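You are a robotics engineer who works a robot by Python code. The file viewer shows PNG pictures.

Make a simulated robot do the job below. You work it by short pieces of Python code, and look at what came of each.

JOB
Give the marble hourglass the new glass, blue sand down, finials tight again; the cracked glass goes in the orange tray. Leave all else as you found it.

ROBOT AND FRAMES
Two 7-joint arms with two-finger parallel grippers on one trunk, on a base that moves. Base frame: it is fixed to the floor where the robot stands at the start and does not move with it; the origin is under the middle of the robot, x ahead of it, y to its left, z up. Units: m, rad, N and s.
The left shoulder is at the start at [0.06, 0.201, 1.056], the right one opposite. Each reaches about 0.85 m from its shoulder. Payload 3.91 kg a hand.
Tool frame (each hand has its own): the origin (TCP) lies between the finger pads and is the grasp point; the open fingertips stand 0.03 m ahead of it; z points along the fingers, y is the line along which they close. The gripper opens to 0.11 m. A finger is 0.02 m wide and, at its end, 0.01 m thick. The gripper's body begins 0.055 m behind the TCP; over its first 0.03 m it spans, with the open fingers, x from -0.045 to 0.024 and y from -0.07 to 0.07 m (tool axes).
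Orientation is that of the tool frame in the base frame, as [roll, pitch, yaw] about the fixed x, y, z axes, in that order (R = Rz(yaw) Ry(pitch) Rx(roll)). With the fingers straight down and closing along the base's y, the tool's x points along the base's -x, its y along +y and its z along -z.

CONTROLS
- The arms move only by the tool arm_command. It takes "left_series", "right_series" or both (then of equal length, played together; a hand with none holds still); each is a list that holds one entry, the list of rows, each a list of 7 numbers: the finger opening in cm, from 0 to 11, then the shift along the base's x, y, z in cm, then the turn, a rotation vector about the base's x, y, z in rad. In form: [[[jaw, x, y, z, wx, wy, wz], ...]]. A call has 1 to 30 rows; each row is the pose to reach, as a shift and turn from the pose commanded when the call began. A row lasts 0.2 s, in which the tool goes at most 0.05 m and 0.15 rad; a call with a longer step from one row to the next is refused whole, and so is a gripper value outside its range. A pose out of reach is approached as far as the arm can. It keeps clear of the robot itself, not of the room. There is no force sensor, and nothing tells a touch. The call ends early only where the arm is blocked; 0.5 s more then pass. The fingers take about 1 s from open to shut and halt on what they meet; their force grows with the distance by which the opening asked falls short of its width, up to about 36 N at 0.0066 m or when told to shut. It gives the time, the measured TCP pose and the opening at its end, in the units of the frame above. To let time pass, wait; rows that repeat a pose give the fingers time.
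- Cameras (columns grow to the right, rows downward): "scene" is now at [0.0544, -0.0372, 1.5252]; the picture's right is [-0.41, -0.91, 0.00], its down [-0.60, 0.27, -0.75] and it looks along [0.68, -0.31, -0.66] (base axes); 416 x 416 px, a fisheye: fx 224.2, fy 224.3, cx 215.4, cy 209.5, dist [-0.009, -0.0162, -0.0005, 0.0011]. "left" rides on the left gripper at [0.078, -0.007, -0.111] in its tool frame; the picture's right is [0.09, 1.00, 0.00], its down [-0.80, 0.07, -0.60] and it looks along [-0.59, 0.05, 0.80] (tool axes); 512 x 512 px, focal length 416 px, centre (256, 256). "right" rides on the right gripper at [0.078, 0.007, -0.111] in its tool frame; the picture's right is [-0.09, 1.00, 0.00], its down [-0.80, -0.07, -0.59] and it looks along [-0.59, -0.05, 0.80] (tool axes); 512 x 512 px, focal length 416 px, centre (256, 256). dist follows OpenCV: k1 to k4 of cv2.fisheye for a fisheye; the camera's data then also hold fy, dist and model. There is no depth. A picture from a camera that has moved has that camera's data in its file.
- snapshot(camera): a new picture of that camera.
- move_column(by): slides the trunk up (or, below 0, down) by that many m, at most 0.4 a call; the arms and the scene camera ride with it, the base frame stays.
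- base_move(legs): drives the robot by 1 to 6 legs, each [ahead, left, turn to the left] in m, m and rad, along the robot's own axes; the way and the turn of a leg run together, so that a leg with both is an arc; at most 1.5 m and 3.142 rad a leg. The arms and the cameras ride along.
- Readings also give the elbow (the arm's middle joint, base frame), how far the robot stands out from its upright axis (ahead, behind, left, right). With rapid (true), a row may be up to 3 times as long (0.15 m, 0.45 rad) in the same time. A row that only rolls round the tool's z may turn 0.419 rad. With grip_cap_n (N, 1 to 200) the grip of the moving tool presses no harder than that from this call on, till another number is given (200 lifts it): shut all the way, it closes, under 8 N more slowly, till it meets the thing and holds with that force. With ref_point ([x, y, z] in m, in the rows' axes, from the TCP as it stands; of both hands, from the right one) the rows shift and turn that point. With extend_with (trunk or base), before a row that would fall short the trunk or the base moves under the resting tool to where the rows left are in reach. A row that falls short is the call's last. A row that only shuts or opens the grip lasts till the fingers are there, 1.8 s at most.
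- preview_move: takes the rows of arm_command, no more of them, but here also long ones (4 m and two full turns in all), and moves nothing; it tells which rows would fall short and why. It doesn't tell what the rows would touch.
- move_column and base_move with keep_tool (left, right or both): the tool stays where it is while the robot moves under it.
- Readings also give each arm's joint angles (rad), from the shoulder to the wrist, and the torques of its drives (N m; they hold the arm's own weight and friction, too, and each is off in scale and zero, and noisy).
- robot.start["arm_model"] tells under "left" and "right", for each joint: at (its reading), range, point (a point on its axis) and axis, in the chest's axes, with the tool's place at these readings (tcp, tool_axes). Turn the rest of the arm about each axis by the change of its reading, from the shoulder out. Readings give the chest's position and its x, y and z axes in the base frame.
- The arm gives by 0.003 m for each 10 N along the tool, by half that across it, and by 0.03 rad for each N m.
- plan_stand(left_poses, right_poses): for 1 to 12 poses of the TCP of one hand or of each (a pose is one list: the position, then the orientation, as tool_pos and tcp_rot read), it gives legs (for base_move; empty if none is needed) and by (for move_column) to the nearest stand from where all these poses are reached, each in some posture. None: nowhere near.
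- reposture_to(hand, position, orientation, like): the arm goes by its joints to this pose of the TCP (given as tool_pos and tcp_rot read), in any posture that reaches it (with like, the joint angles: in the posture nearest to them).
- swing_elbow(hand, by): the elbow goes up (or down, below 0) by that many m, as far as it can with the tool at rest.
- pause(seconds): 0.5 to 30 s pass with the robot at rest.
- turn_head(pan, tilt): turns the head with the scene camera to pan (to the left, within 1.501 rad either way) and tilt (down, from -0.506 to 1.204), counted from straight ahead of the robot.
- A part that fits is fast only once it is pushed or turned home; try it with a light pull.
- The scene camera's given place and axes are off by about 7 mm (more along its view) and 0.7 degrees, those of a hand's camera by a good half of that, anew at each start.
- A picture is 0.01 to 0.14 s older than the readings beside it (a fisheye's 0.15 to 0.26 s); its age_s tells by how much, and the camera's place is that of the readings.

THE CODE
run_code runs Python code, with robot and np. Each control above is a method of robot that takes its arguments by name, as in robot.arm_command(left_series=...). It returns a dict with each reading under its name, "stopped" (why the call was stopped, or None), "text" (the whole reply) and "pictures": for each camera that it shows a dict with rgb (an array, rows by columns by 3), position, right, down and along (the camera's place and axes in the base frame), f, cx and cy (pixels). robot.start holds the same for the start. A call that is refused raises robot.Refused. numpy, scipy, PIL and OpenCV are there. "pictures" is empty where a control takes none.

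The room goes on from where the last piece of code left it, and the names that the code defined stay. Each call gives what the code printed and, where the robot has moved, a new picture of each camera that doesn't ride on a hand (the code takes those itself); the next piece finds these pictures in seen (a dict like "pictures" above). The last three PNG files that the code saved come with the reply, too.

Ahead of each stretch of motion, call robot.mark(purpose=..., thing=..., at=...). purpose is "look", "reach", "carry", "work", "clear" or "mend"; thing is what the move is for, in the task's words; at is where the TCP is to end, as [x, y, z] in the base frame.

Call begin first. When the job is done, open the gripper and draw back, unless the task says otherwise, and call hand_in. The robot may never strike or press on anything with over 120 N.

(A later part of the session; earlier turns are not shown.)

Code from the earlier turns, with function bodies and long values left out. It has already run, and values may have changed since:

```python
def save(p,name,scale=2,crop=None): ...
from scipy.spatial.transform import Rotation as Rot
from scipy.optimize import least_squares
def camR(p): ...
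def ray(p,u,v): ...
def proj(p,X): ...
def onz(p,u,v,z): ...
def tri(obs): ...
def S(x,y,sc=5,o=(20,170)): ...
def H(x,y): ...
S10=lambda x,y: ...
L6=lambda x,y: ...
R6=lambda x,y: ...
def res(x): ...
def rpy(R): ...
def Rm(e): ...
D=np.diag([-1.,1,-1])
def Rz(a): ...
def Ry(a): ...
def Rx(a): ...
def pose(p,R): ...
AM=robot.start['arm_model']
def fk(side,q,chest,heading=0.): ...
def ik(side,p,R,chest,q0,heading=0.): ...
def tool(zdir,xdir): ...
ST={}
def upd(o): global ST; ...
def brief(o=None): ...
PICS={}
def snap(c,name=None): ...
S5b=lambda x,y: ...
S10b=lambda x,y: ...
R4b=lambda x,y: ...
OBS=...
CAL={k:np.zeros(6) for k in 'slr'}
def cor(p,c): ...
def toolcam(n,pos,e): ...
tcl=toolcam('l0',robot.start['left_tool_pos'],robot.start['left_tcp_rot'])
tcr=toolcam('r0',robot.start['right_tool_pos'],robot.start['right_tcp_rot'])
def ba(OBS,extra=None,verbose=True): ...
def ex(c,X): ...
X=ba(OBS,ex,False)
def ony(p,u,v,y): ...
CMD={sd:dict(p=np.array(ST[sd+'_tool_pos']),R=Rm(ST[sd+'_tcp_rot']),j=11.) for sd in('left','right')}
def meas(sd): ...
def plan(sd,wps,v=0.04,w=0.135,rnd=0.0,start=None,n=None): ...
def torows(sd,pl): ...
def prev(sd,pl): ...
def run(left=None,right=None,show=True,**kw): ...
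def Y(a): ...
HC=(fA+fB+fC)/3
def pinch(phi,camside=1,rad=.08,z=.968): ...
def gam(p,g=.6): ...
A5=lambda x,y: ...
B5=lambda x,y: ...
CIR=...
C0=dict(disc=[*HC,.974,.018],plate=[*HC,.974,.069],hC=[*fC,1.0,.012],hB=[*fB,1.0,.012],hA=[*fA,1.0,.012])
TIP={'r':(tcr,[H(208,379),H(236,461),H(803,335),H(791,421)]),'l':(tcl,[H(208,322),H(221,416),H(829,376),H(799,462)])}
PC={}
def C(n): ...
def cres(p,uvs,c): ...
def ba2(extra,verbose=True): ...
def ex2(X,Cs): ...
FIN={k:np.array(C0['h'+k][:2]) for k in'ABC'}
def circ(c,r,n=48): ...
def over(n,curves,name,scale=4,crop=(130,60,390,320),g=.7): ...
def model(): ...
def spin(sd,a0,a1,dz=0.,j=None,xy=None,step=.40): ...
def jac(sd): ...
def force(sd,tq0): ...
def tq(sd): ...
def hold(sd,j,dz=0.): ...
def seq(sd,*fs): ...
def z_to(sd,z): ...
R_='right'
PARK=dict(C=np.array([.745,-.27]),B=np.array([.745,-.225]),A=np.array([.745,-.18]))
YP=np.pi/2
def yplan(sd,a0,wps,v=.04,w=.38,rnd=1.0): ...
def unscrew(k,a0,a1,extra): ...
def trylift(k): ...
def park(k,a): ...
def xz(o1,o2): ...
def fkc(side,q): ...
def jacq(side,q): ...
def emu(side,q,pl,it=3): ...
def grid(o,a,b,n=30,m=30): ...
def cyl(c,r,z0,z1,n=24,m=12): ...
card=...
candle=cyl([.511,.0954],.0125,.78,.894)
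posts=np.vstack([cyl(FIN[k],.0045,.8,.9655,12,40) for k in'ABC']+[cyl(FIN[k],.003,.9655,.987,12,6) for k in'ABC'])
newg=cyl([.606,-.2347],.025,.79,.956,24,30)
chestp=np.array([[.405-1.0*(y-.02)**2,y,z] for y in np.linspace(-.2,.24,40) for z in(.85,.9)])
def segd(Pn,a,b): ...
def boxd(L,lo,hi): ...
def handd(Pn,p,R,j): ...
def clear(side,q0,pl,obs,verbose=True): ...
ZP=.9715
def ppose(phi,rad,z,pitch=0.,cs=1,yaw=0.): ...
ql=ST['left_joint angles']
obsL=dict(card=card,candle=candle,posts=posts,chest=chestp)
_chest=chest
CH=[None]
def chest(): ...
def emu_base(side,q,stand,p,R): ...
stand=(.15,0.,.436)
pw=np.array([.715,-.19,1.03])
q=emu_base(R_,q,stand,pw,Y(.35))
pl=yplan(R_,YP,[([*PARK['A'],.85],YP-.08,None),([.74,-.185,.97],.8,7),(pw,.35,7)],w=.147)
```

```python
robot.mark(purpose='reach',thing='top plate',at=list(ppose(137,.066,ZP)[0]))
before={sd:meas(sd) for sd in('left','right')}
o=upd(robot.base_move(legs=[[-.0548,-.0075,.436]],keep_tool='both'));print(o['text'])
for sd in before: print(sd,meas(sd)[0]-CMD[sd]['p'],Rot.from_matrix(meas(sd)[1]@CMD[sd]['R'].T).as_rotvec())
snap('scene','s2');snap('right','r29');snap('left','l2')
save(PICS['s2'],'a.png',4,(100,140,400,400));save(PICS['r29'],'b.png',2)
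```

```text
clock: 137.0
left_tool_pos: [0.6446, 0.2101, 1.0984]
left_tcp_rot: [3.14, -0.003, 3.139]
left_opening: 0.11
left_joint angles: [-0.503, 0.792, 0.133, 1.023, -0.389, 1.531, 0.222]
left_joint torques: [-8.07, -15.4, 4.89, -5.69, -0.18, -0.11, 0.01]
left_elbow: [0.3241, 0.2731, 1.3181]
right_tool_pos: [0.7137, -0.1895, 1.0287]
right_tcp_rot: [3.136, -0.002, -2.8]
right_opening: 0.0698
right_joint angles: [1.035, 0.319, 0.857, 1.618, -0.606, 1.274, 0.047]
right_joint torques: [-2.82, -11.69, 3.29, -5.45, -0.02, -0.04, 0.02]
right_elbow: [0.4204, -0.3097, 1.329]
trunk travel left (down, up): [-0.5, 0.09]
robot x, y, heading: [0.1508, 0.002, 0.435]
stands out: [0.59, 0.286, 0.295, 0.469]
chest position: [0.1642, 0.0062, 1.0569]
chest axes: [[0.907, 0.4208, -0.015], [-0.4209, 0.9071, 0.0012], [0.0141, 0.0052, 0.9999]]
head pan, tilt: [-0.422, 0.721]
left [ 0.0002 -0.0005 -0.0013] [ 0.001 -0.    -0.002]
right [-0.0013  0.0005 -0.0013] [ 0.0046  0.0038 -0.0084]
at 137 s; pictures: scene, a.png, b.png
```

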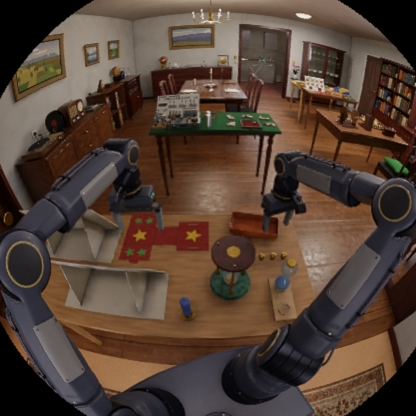

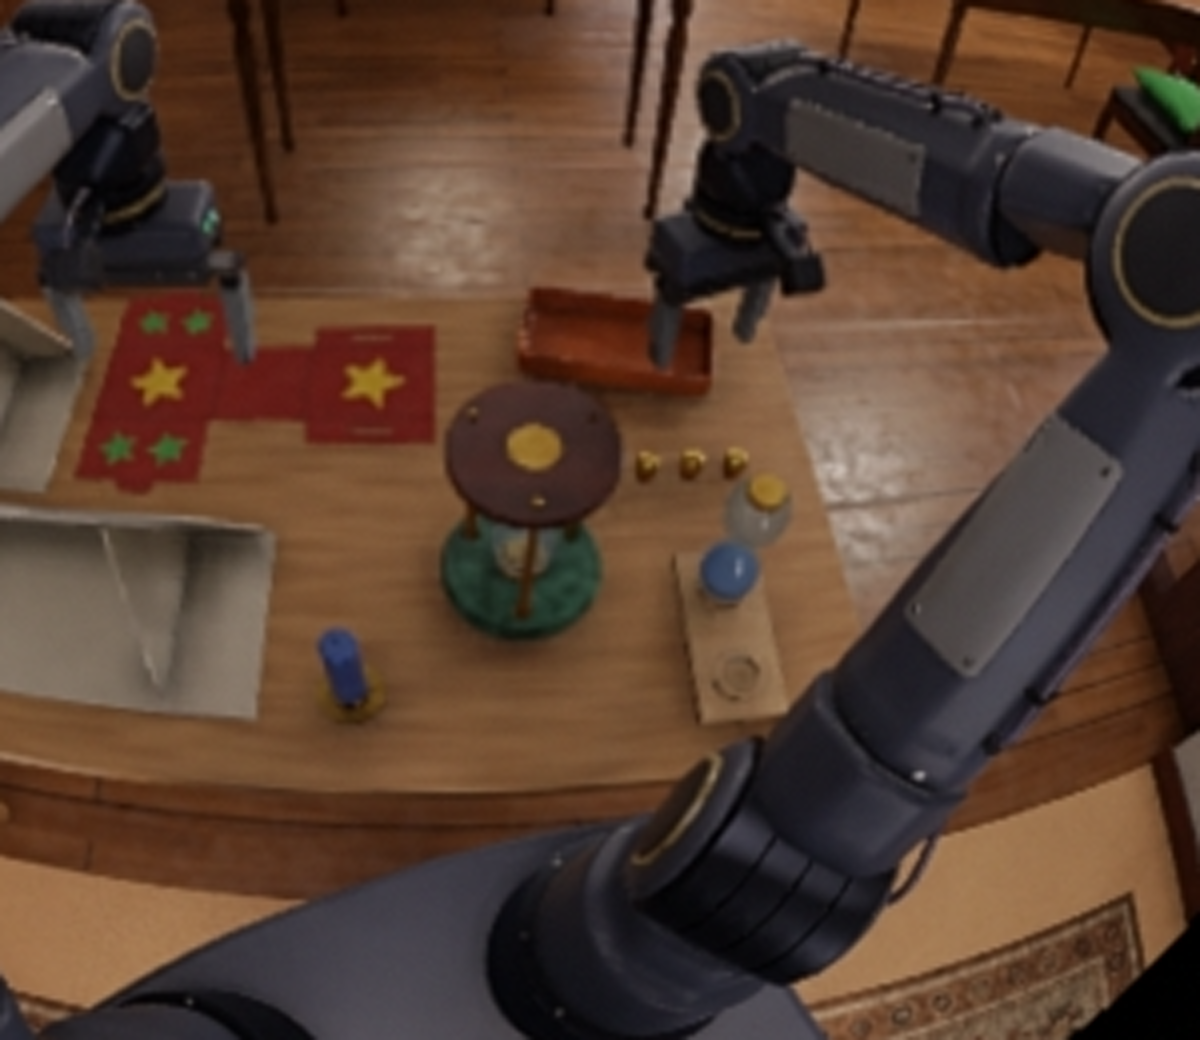

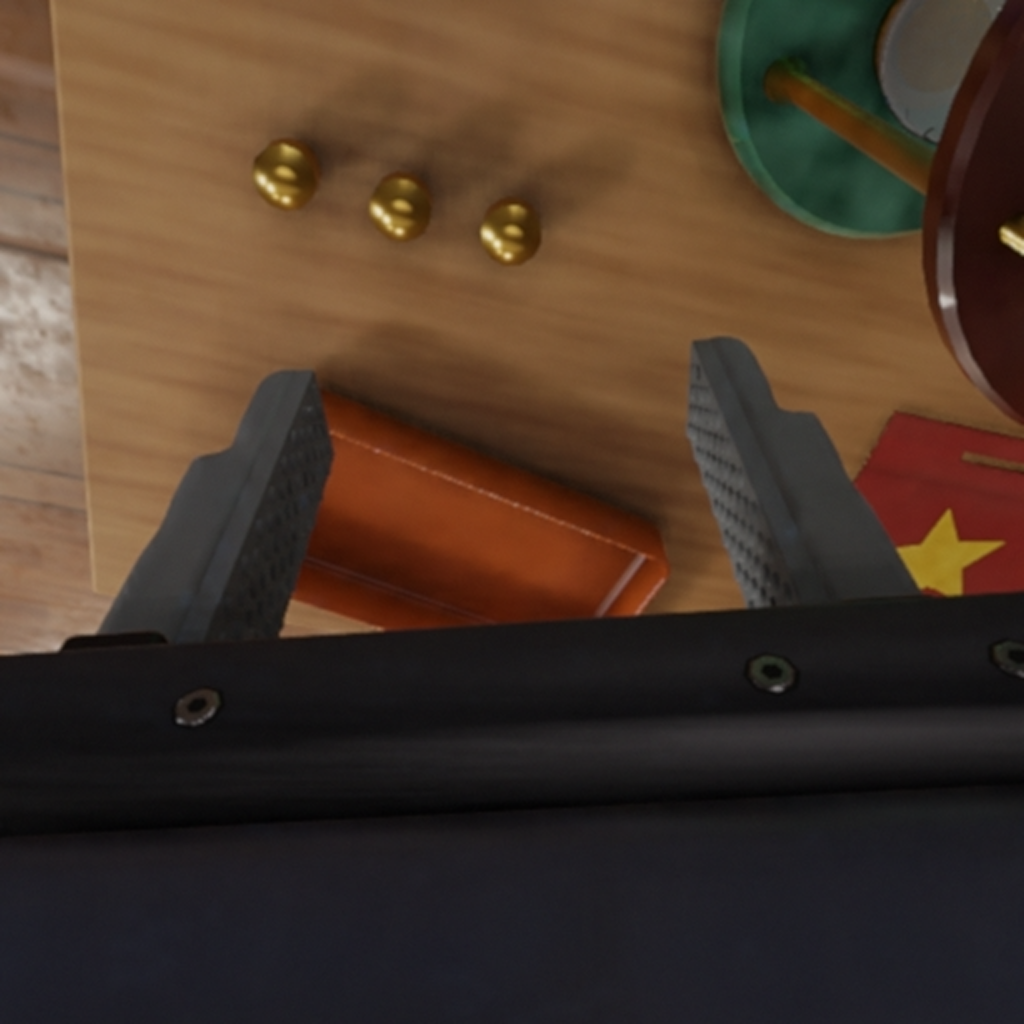

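```python
CMD['right']['R']=Rot.from_rotvec([.002,.003,-.008]).as_matrix()@CMD['right']['R'];CMD['right']['p']=CMD['right']['p']+[-.001,.0005,-.0008]
CMD['left']['p']=CMD['left']['p']+[0,0,-.0012]
L_='left';PH=137
obsL=dict(card=card,candle=candle,posts=posts,plate=cyl(HC,.069,.9655,.9775,60,2))
pl1=plan(L_,[(*ppose(PH,.105,1.085,45),7),(*ppose(PH,.118,1.02,20),6)],w=.147,rnd=1.5)
pl2=plan(L_,[(*ppose(PH,.112,ZP+.002,0),5)],w=.12,v=.02,start=dict(p=pl1[-1][0],R=pl1[-1][1],j=6))
clear(L_,ST['left_joint angles'],pl1+pl2,obsL);prev(L_,pl1+pl2)
run(left=pl1);print(ST['left_elbow'])
snap('left','l3');over('l3',model()[:2],'a.png',2,(0,0,512,512),1)
```

```text
{'card': (np.float64(0.045), 'body', 9), 'candle': (np.float64(0.022), 'body', 15), 'posts': (np.float64(0.046), 'fing', 15), 'plate': (np.float64(0.02), 'fing', 14)} jm (np.float64(0.39), 4, 13) err 0.0 n 16 q [ 0.14  1.19  0.67  2.23 -0.66 -0.91  0.81] elbow [0.381 0.42  1.152]
every row is in reach
left p [0.5468 0.0314 1.0187] err mm [-3.   1.7 -1.3] rot err [ 0.002 -0.002  0.002] open 0.0601 q [-0.024, 0.759, 0.724, 2.257, -0.115, -0.501, 0.815] tq [-6.48, -10.86, 7.65, -3.16, -0.61, -0.8, -0.04] t 140.9
[0.2965, 0.3771, 1.286]
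at 141 s; pictures: scene, a.png
```

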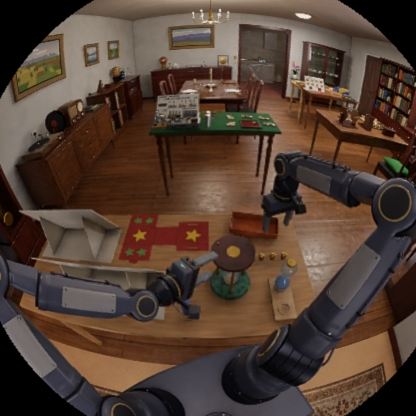

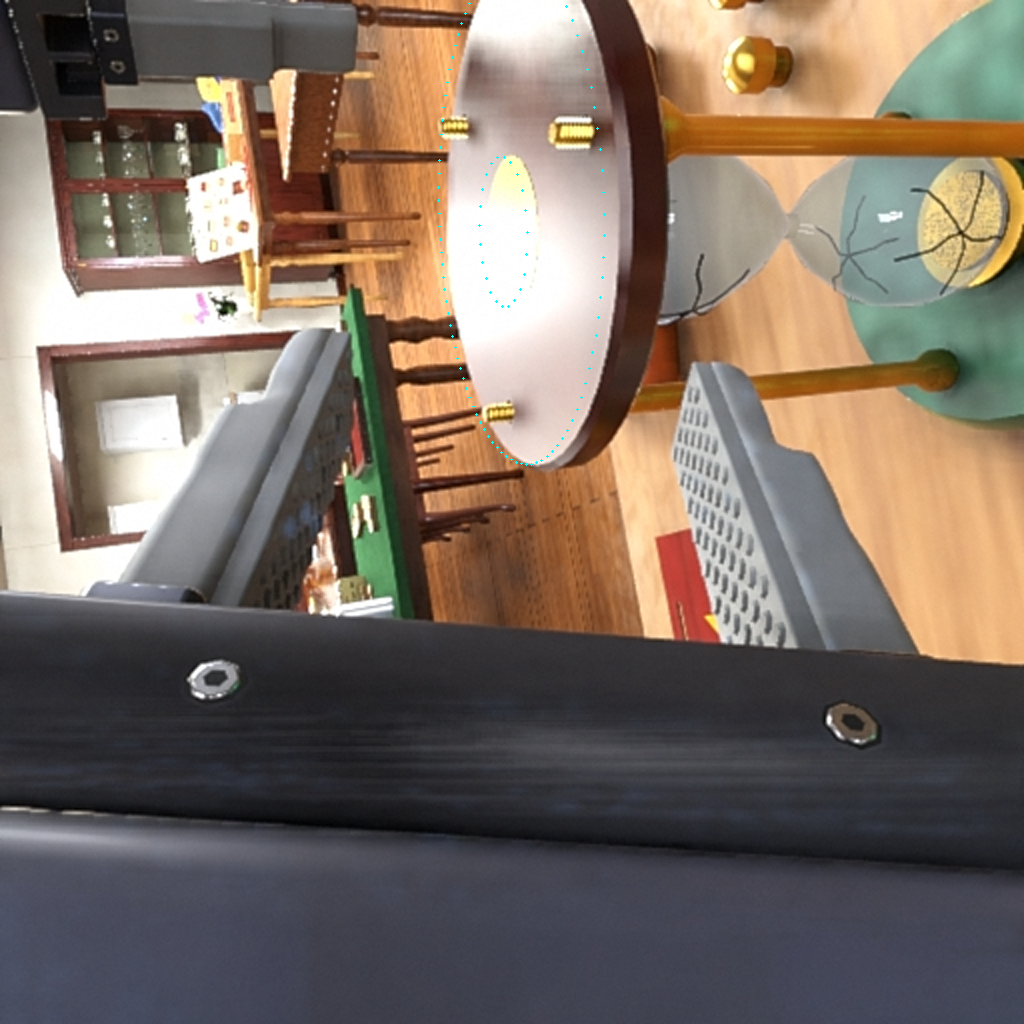

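```python
run(left=pl2);print(ST['left_elbow'])
snap('left','l4');over('l4',model()[:2],'a.png',3,(100,0,512,330),1)
save(PICS['l3'],'b.png',4,(200,0,512,240))
```

```text
left p [0.551  0.0261 0.9724] err mm [-3.2  0.5 -1.1] rot err [-0.003  0.001  0.003] open 0.0502 q [0.176, 1.239, 0.695, 2.239, -0.651, -0.906, 0.74] tq [-7.01, -13.24, 9.62, -0.07, -0.91, -0.75, 0.01] t 142.1
[0.3682, 0.4234, 1.1412]
at 142 s; pictures: scene, a.png, b.png
```

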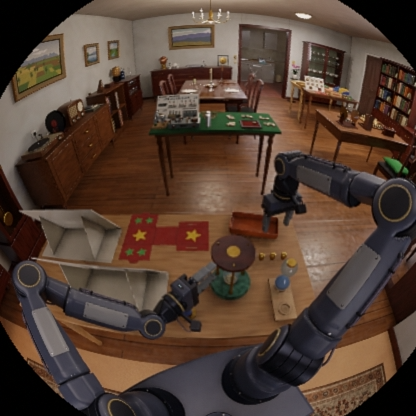

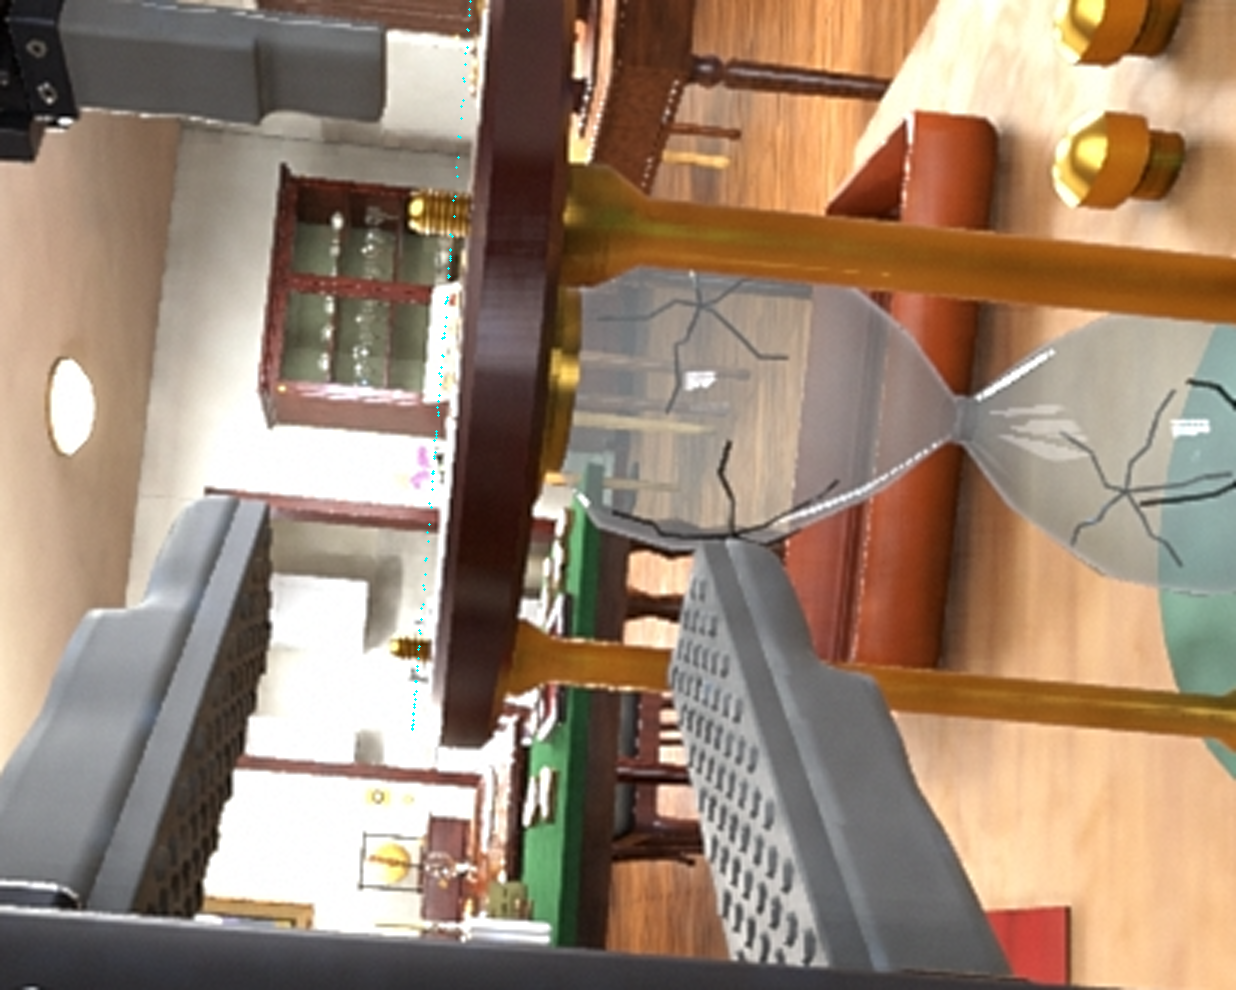

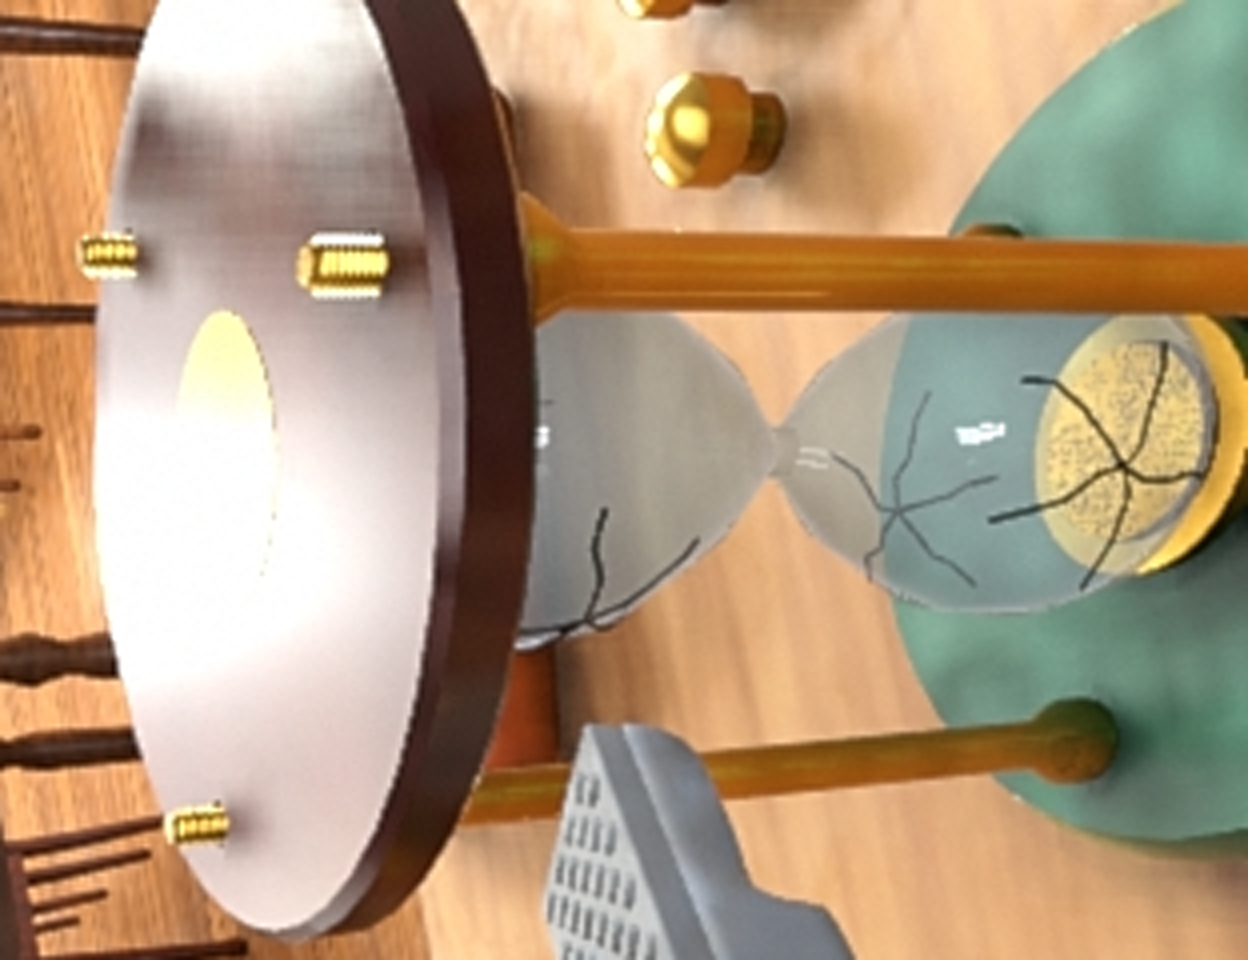

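```python
L3=lambda x,y:S(x,y,4,(200,0));L4=lambda x,y:S(x,y,3,(100,0));R3=lambda x,y:S(x,y,3,(0,0))
OBS['sC']=[('l3',L3(302,266)),('l4',L4(408,212)),('r19',R3(224,628)),('r20',R3(207,846)),('r21',R3(135,727))]
OBS['sA']=[('l3',L3(168,824)),('l4',L4(391,646))]
OBS['sB']=[('l3',L3(81,254))]
X['sC']=np.r_[FIN['C'],.986];X['sA']=np.r_[FIN['A'],.986];X['sB']=np.r_[FIN['B'],.986]
OBS['pA']+=[('l3',L3(1085,740)),('r23',R3(765,203)),('r24',R3(767,240))]
OBS['pB']+=[('r28',H(785,82)),('r16',H(389,216))]
OBS['pC']+=[('r16',H(598,214)),('r7',R3(760,237)),('r15',R3(757,238))]
OBS['rk_fl']+=[('r19',R3(944,462)),('r20',R3(1010,474)),('r26',H(753,182))]
OBS['ring']+=[('r19',R3(760,788)),('r20',R3(866,845))]
OBS['star1']+=[('r26',H(127,571))]
OBS['candle']+=[('r16',H(926,479))]
CIR['disc']+=[('l3',L3(*q)) for q in[(225,311),(182,380),(260,360),(275,450),(268,550)]]+[('r19',R3(*q)) for q in[(286,365),(320,275),(405,249),(505,290),(555,400),(520,478),(440,510),(335,465)]]+[('r24',R3(*q)) for q in[(686,862),(730,795),(820,769),(905,798),(942,855)]]
CIR['plate']+=[('l3',L3(*q)) for q in[(95,450),(110,230),(125,700),(190,870),(280,928),(385,790),(432,570),(432,330),(400,100)]]
def ex3(X,Cs):
    o=ex2(X,Cs)
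    for k in'ABC':o+=list((X['s'+k][:2]-Cs['h'+k][:2])/.0004)+[(X['s'+k][2]-X['sC'][2])/.0002]
    return o
import inspect
_cor=cor
src=None
def ba3(extra):
    # as ba2, with the reading noise seen so far (0.7 mm, 0.003 rad) on each picture
    names=list(OBS);cn=list(CIR)
    pn=sorted(set(n for k in names for n,_ in OBS[k])|set(n for k in cn for n,_ in CIR[k]))
    X0=np.array([X[k] if k in X else tri([(C(n),*uv) for n,uv in OBS[k]])[0] for k in names])
    def un(x):
        c={k:x[6*i:6*i+6] for i,k in enumerate('slr')};i=18;tp=x[i:i+4];i+=4
        pc=dict(zip(pn,x[i:i+6*len(pn)].reshape(-1,6)));i+=6*len(pn)
        Xs=dict(zip(names,x[i:i+3*len(names)].reshape(-1,3)));i+=3*len(names)
        return c,tp,pc,Xs,dict(zip(cn,x[i:].reshape(-1,4)))
    by={n:[(k,uv) for k in names for m,uv in OBS[k] if m==n] for n in pn}
    def f(x):
        c,tp,pc,Xs,Cs=un(x);o=[]
        cs={n:cor(cor(PICS[n],c[n[0]]),pc[n]) for n in pn}
        for n in pn:
            if by[n]:o+=list(((proj(cs[n],[Xs[k] for k,_ in by[n]])-[uv for _,uv in by[n]])/(0.5 if n[0]=='s' else 0.7)).ravel())
            o+=list(pc[n][:3]/.0008)+list(pc[n][3:]/.003)
        for k in cn:
            for n in sorted(set(n for n,_ in CIR[k])): o+=list(cres(cs[n],[uv for m,uv in CIR[k] if m==n],Cs[k])/(1.5 if k=='plate' else .7))
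        T=np.array([[tp[0],-tp[2],tp[3]],[-tp[1],-tp[2],tp[3]],[tp[0],tp[2],tp[3]],[-tp[1],tp[2],tp[3]]])
        for k in'lr':o+=list((proj(cor(TIP[k][0],c[k]),T)-TIP[k][1]).ravel()/1.0)
        o+=list((tp-[.01,.01,.055,.03])/.001)+[(tp[0]-tp[1])/.0003]
        o+=list(c['s'][:3]/.006)+list(c['s'][3:]/.01)
        for k in'lr':o+=list(c[k][:3]/.003)+list(c[k][3:]/.006)
        return np.array(o+list(extra(Xs,Cs)))
    x0=np.r_[CAL['s'],CAL['l'],CAL['r'],.01,.01,.055,.03,np.concatenate([PC.get(n,np.zeros(6)) for n in pn]),X0.ravel(),np.concatenate([C0[k] for k in cn])]
    s_=least_squares(f,x0,loss='soft_l1',x_scale=.001,max_nfev=15)
    c,tp,pc,Xs,Cs=un(s_.x);CAL.update(c);PC.update(pc);X.update(Xs);C0.update(Cs)
    print(CAL,tp,'cost',s_.cost,len(s_.fun))
    for k in names:print(k,X[k],max(np.abs(proj(C(n),X[k])[0]-uv).max().round(1) for n,uv in OBS[k]))
    for k in cn:print(k,C0[k])
    for n in('l3','l4'):print(n,PC[n])
ba3(ex3)
HC=np.array(C0['disc'][:2])
def prof(n,uv,c):
    o,d=ray(C(n),*uv);t=((np.array(c)-o[:2])@d[:2])/(d[:2]@d[:2]);Q=o+d*t;return round(np.linalg.norm(Q[:2]-c),4),round(Q[2],4)
for q in[(545,500),(572,490),(600,525),(660,548),(720,553),(800,530),(870,497),(955,443),(975,445),(1030,520),(1110,575),(1200,593),(640,268),(850,290),(957,397)]:print(q,prof('l4',L4(*q),HC))
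```

```text
{'s': array([-0.0021,  0.0053,  0.0003, -0.0072,  0.0031,  0.0057]), 'l': array([-0.0003,  0.0026,  0.0026,  0.0027, -0.0072, -0.0063]), 'r': array([ 0.0011,  0.0006, -0.0029, -0.0039,  0.0062, -0.0031])} [0.0095 0.0094 0.0563 0.0307] cost 65.86307537948912 523
tcorner [ 0.4326 -0.3699  0.7828] 0.9
ring [ 0.5145 -0.2376  0.7978] 0.7
rk_nr [ 0.478  -0.2772  0.7921] 0.5
rk_nl [ 0.4761 -0.1995  0.7901] 0.8
rk_fl [ 0.6451 -0.1956  0.7892] 1.0
rk_fr [ 0.6463 -0.274   0.7912] 0.1
blue [ 0.606  -0.2354  0.8211] 0.7
ncap [ 0.6052 -0.2348  0.9554] 0.3
candle [0.5108 0.0956 0.8878] 0.3
card_nr [0.4831 0.1775 0.779 ] 0.7
pC [ 0.5829 -0.0503  0.8059] 0.5
pB [ 0.6627 -0.0977  0.8061] 0.6
pA [ 0.6633 -0.0052  0.8052] 1.1
fA [ 0.6633 -0.0055  1.0002] 0.3
fB [ 0.6627 -0.0981  1.0003] 0.5
fC [ 0.5827 -0.0509  1.    ] 0.5
pc [ 0.636  -0.0509  0.9771] 0.3
star1 [0.8658 0.1013 0.7829] 0.4
star2 [0.8586 0.3444 0.7827] 0.3
gs1 [0.7669 0.3115 0.7828] 0.1
gs2 [0.7653 0.3678 0.7828] 0.2
gs3 [0.9541 0.318  0.7828] 0.5
tr_fl [ 0.9715 -0.0763  0.8238] 0.1
tr_fr [ 0.944  -0.2806  0.8148] 0.1
tr_nr [ 0.8451 -0.2628  0.8136] 0.5
sC [ 0.5833 -0.0507  0.985 ] 0.5
sA [ 0.6632 -0.0062  0.985 ] 0.7
sB [ 0.6623 -0.0976  0.9849] 0.7
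disc [ 0.6362 -0.0515  0.9773  0.0202]
plate [ 0.6362 -0.0514  0.9771  0.0659]
hC [ 0.5833 -0.0507  1.0006  0.0124]
hB [ 0.6625 -0.0975  1.0006  0.0124]
hA [ 0.6631 -0.006   1.0006  0.0123]
l3 [-0.0021 -0.0004  0.0005  0.0002 -0.0012 -0.002 ]
l4 [-0.001  -0.0011 -0.0001  0.0013 -0.0015  0.0001]
(545, 500) (np.float64(0.0208), np.float64(0.9578))
(572, 490) (np.float64(0.0186), np.float64(0.953))
(600, 525) (np.float64(0.0245), np.float64(0.9471))
(660, 548) (np.float64(0.0277), np.float64(0.9355))
(720, 553) (np.float64(0.0276), np.float64(0.9241))
(800, 530) (np.float64(0.0221), np.float64(0.9095))
(870, 497) (np.float64(0.015), np.float64(0.8971))
(955, 443) (np.float64(0.0039), np.float64(0.8828))
(975, 445) (np.float64(0.0039), np.float64(0.879))
(1030, 520) (np.float64(0.0165), np.float64(0.8662))
(1110, 575) (np.float64(0.0253), np.float64(0.8493))
(1200, 593) (np.float64(0.0271), np.float64(0.8314))
(640, 268) (np.float64(0.0207), np.float64(0.9454))
(850, 290) (np.float64(0.0205), np.float64(0.9077))
(957, 397) (np.float64(0.0042), np.float64(0.8842))
at 142 s; pictures: none, as the robot has not moved
```

```python
pP,RP=ppose(PH,.066,.9722);pP=pP+[.002,0,0]
robot.mark(purpose='reach',thing='top plate',at=list(pP))
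run(left=plan(L_,[(pP,RP,3.0)],v=.018))
snap('left','l5');over('l5',model()[:2],'a.png',3,(100,0,512,330),1);tl0=tq(L_)
```

```text
left p [ 0.5878 -0.0059  0.9717] err mm [-2.1  0.6 -0.5] rot err [-0.001  0.006  0.004] open 0.0302 q [0.065, 1.288, 0.717, 2.098, -0.578, -0.862, 0.744] tq [-7.78, -13.65, 10.38, -0.39, -0.77, -0.67, 0.03] t 143.3
at 143 s; pictures: scene, a.png
```

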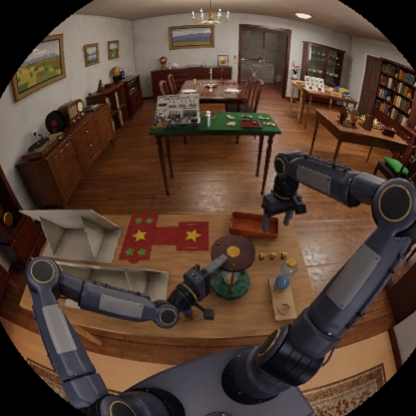

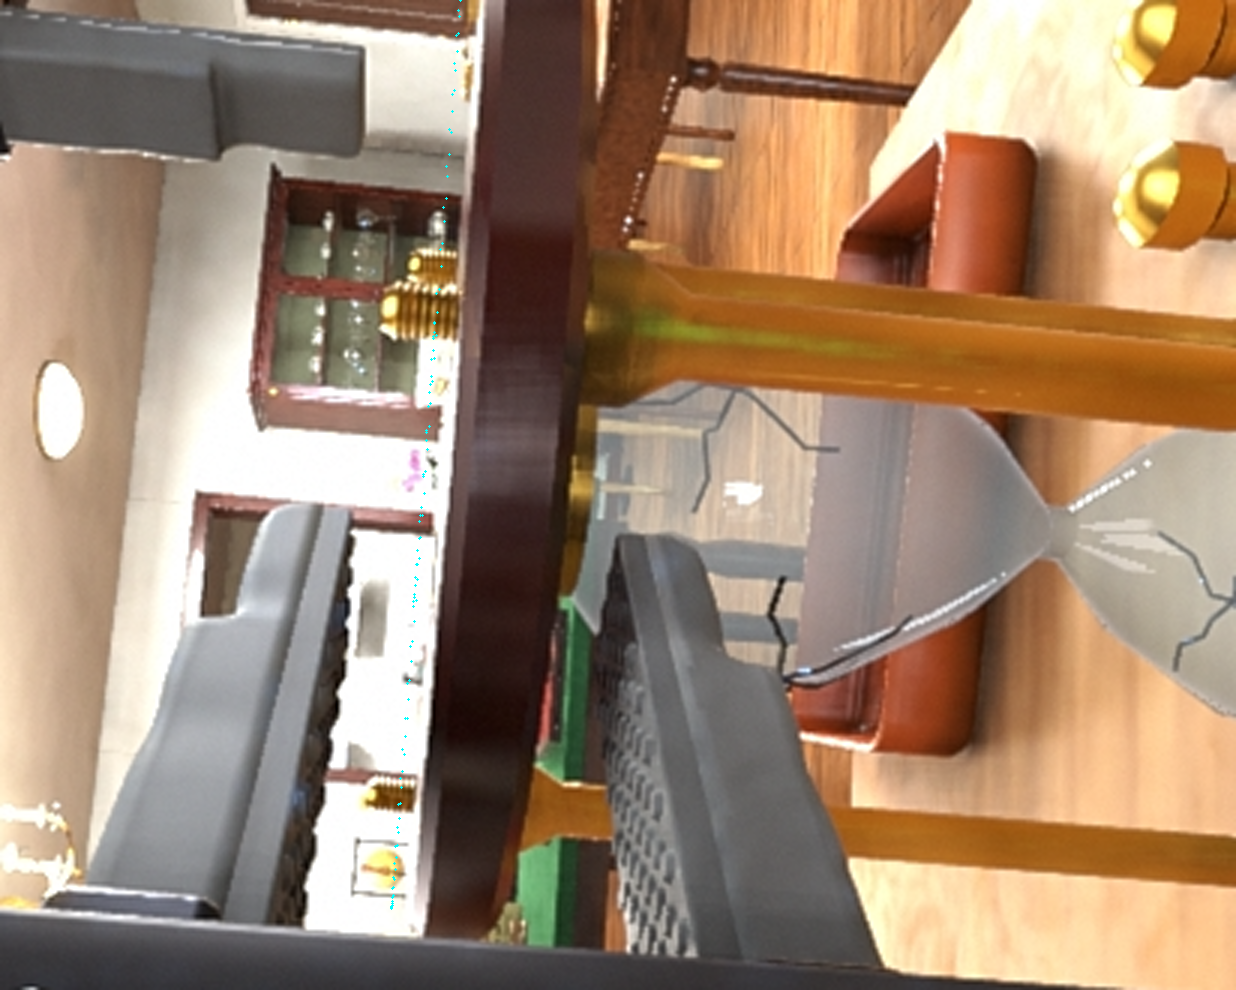

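```python
run(left=hold(L_,0.));print('close force',force(L_,tl0));tl1=tq(L_)
snap('left','l6');over('l6',[],'a.png',3,(100,0,512,330),1)
robot.mark(purpose='carry',thing='top plate',at=[.572,.185,1.14])
run(left=[(pP+[0,0,z],RP,0.) for z in(.0015,.004)]);print('lift force',force(L_,tl1))
snap('left','l7');over('l7',[],'b.png',3,(100,0,512,330),1)
```

```text
left p [ 0.5878 -0.0055  0.9712] err mm [-2.1  1.  -1. ] rot err [ 0.002 -0.     0.003] open 0.0117 q [0.066, 1.292, 0.714, 2.096, -0.585, -0.866, 0.742] tq [-7.7, -14.27, 11.1, -0.66, -0.92, -0.85, -0.01] t 144.1
close force [ 0.339  -0.0389  1.5607]
left p [ 0.5881 -0.0058  0.9734] err mm [-1.8  0.7 -2.8] rot err [0.005 0.001 0.002] open 0.0115 q [0.065, 1.279, 0.719, 2.1, -0.576, -0.86, 0.742] tq [-8.28, -14.4, 11.68, -0.64, -0.94, -1.0, 0.0] t 145.0
lift force [-0.0016 -0.9477  0.9467]
at 145 s; pictures: scene, a.png, b.png
```

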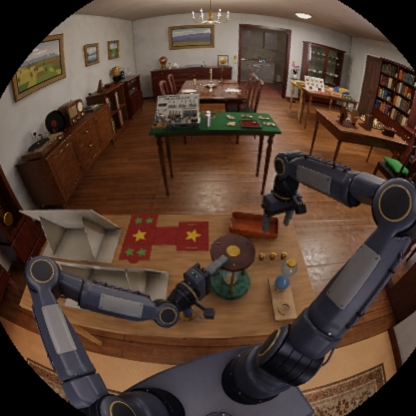

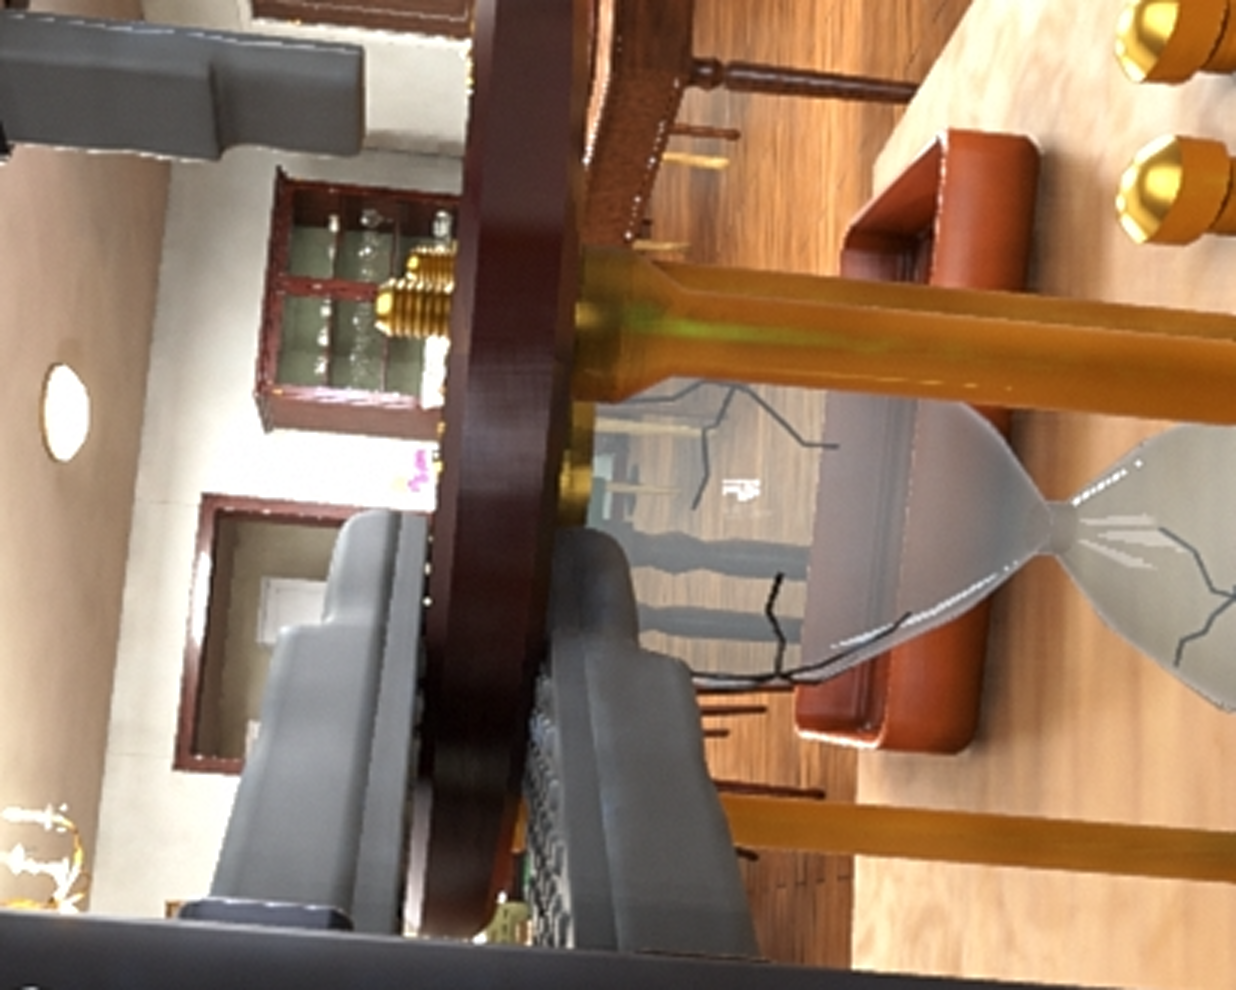

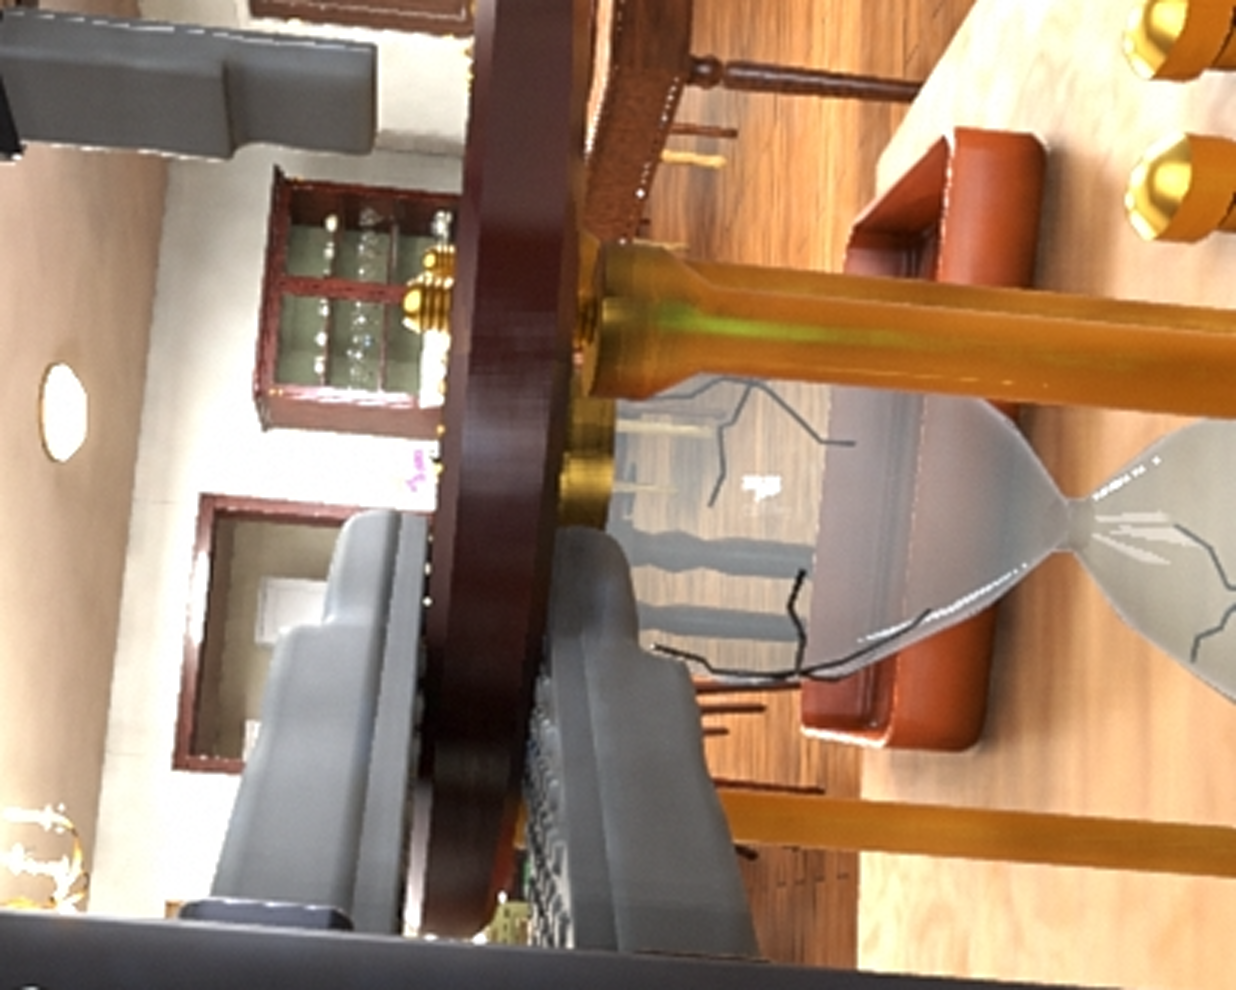

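```python
run(left=[(pP+[0,0,z],RP,0.) for z in(.008,.014,.021,.026)]);print('lift force',force(L_,tl1))
snap('left','l8');over('l8',[],'a.png',3,(100,0,512,330),1)
LREF=dict(meas=meas(L_),q=ST['left_joint angles'])
pH=pP+[-.005,.17,.185]
plH=plan(L_,[(pP+[0,0,.06],None,None),(pP+[-.005,.02,.15],None,None),(pH,None,None)],v=.04,rnd=1.)
clear(L_,ST['left_joint angles'],plH,dict(card=card,candle=candle));prev(L_,plH)
```

```text
left p [ 0.5885 -0.0058  0.997 ] err mm [-1.4  0.7 -1.2] rot err [0.005 0.001 0.002] open 0.0115 q [0.051, 1.215, 0.752, 2.117, -0.517, -0.838, 0.75] tq [-7.94, -14.04, 11.41, -1.17, -1.09, -0.93, 0.0] t 146.2
lift force [ 0.7767 -1.9798  0.3956]
{'card': (np.float64(0.034), 'body', 5), 'candle': (np.float64(0.064), 'body', 0)} jm (np.float64(0.51), 4, 3) err 0.0 n 9 q [ 0.76  0.95  1.46  2.07 -0.67 -0.05  1.06] elbow [0.212 0.522 1.171]
every row is in reach
at 146 s; pictures: scene, a.png
```

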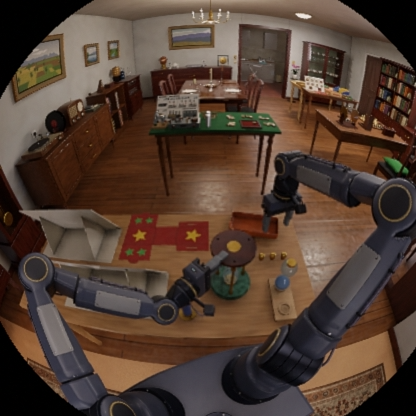

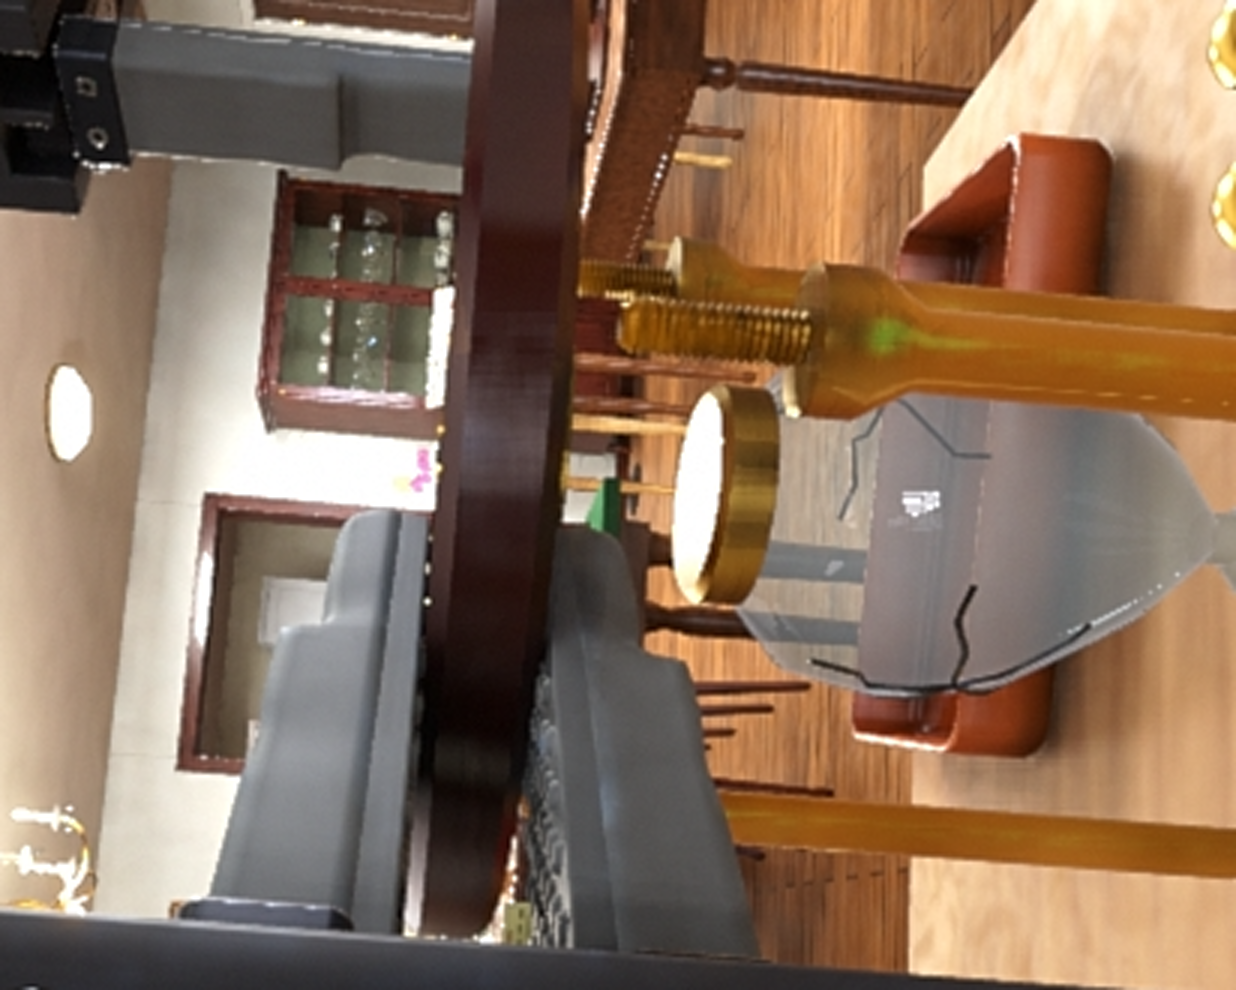

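```python
TAU=np.radians(15);RG=Ry(-TAU)@D
ZB=.928
def tcp_for(c,R,past=.009): return np.array(c)-R[:,2]*(.03-past)
pG=tcp_for([*HC,ZB],RG)
pre=pG-RG[:,2]*.09
c=CMD[R_]
plR=[(c['p'],c['R'],c['j'])]*6+plan(R_,[([.66,-.13,1.05],None,None),(pre,RG,6.6)],w=.12,v=.03,rnd=1.5)
plR=[(c['p'],c['R'],c['j'])]*6+plan(R_,[(pre,RG,6.6)],w=.1,v=.028)
PLATE_T=(np.r_[HC,.9715]-pP)
for i in range(len(plR)):
    pl_=plH[min(i,len(plH)-1)];ctr=pl_[0]+PLATE_T
    d=handd(cyl(ctr,.07,ctr[2]-.008,ctr[2]+.006,60,2),*plR[i]);print(i,round(min(d.values()),3),end='; ')
print();clear(R_,ST['right_joint angles'],plR,dict(posts=posts,newg=newg))
robot.mark(purpose='reach',thing='cracked glass',at=list(pG))
run(left=plH,right=plR)
snap('right','r30')
def glassm(c,z0): return [circ([*c,z0+.1635],.0155,24),circ([*c,z0+.128],.026,36),circ([*c,z0+.036],.026,36)]
over('r30',glassm(HC,.80)+[X['sA'][None],X['sB'][None],X['sC'][None]],'a.png',3,(50,0,462,330))
```

```text
0 0.035; 1 0.039; 2 0.04; 3 0.055; 4 0.078; 5 0.11; 6 0.13; 7 0.14; 8 0.134; 9 0.112; 10 0.091; 11 0.07; 12 0.051; 13 0.042; 
{'posts': (np.float64(0.013), 'fing', 8), 'newg': (np.float64(0.077), 'fing', 8)} jm (np.float64(0.56), 4, 13) err 0.0 n 14 q [ 0.82  0.02  1.01  2.09 -0.64  0.96  0.94] elbow [ 0.362 -0.257  1.368]
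left p [0.5812 0.1651 1.1563] err mm [-3.7  1.6 -0.9] rot err [-0.    -0.002  0.003] open 0.0115 q [0.768, 0.948, 1.459, 2.091, -0.672, -0.066, 1.051] tq [-6.92, -12.14, 11.69, -2.7, -0.16, -1.24, 0.06] t 150.7
right p [ 0.6073 -0.0494  1.0334] err mm [-0.2  2.1 -1.8] rot err [ 0.002 -0.003 -0.002] open 0.0664 q [0.719, 0.023, 0.902, 2.112, -0.649, 0.934, 0.949] tq [-1.71, -6.65, 1.93, -5.94, -0.16, -0.22, -0.01] t 150.7
at 151 s; pictures: scene, a.png
```

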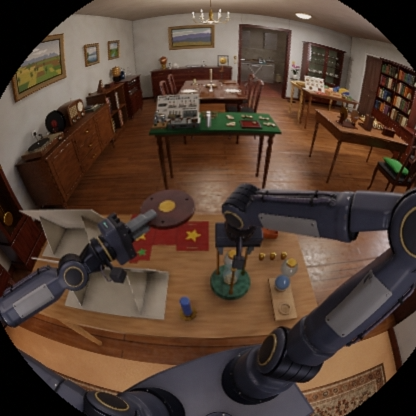

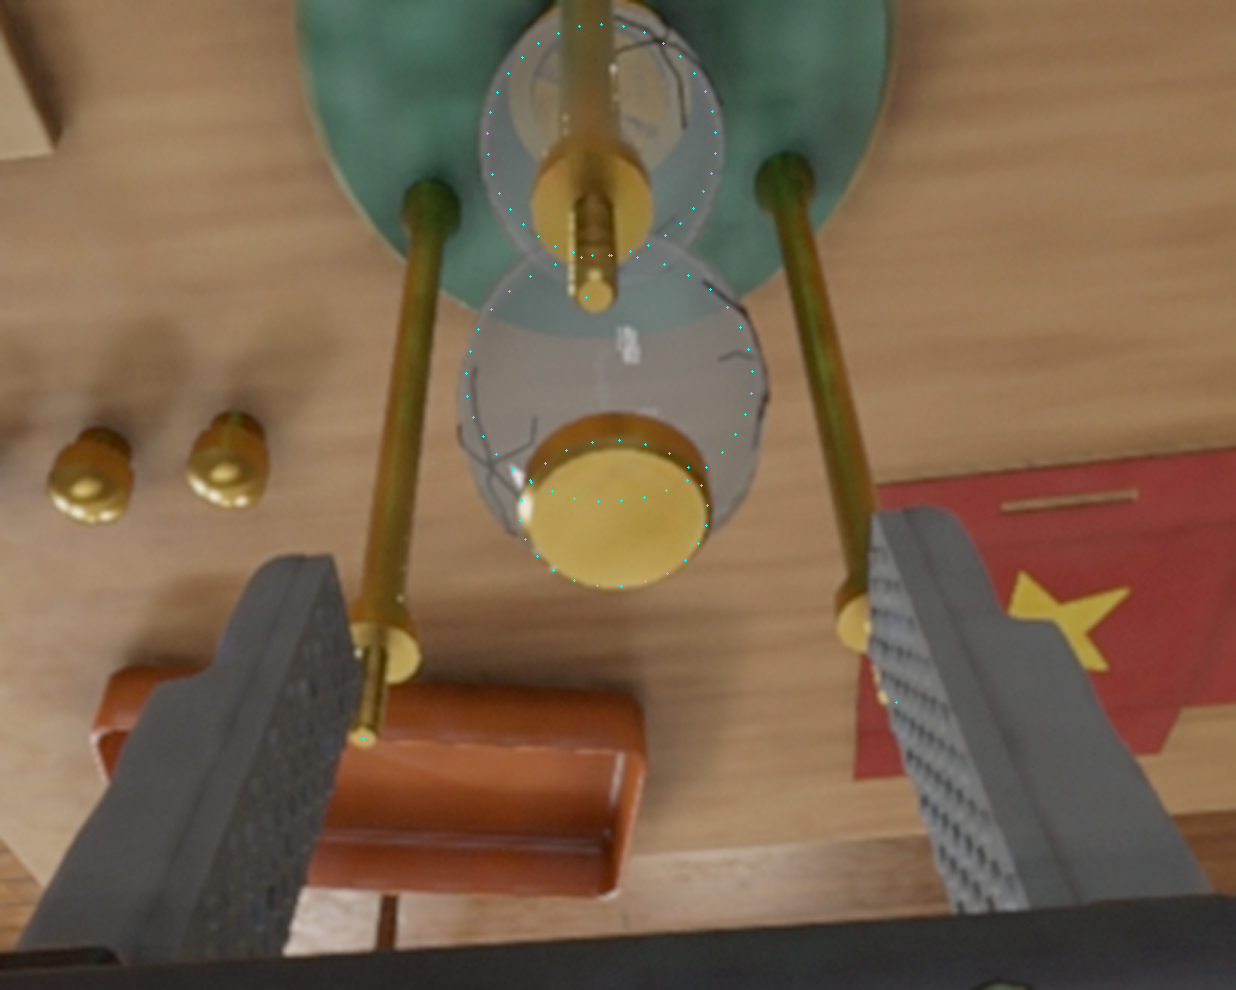

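```python
def TC(side='r'): return cor(tcr if side=='r' else tcl,CAL[side])
def tool_pt(uv,zt,side='r'): return onz(TC(side),*uv,zt)
c3=lambda x,y:S(x,y,3,(50,0))
p,R=meas(R_);zt=((np.r_[HC,.9635]-p)@R);print('cap in tool (model)',zt,'(picture)',tool_pt(c3(615,516),zt[2]))
print('tips',tool_pt(c3(332,556),.0307),tool_pt(c3(875,512),.0307))
pl=plan(R_,[(pG,RG,6.5)],v=.022)
clear(R_,ST['right_joint angles'],pl,dict(posts=posts,collars=np.vstack([cyl(FIN[k],.0075,.955,.9655) for k in'ABC'])))
for q in[(645,762),(622,752),(95,740),(612,895),(303,885)]:print(q,onz(C('r30'),*c3(*q),.817))
```

```text
cap in tool (model) [-0.0096 -0.0021  0.075 ] (picture) [-0.0089  0.0001  0.075 ]
tips [ 0.0096 -0.0344  0.0307] [0.0098 0.0341 0.0307]
{'posts': (np.float64(0.008), 'body', 5), 'collars': (np.float64(0.014), 'fing', 5)} jm (np.float64(0.49), 4, 5) err 0.0 n 6 q [ 0.66  0.32  0.79  2.16 -1.05  0.82  1.25] elbow [ 0.452 -0.268  1.332]
(645, 762) [ 0.8858 -0.0575  0.817 ]
(622, 752) [ 0.8785 -0.066   0.817 ]
(95, 740) [ 0.8486 -0.2643  0.817 ]
(612, 895) [ 0.9812 -0.0789  0.817 ]
(303, 885) [ 0.9562 -0.2149  0.817 ]
at 151 s; pictures: none, as the robot has not moved
```

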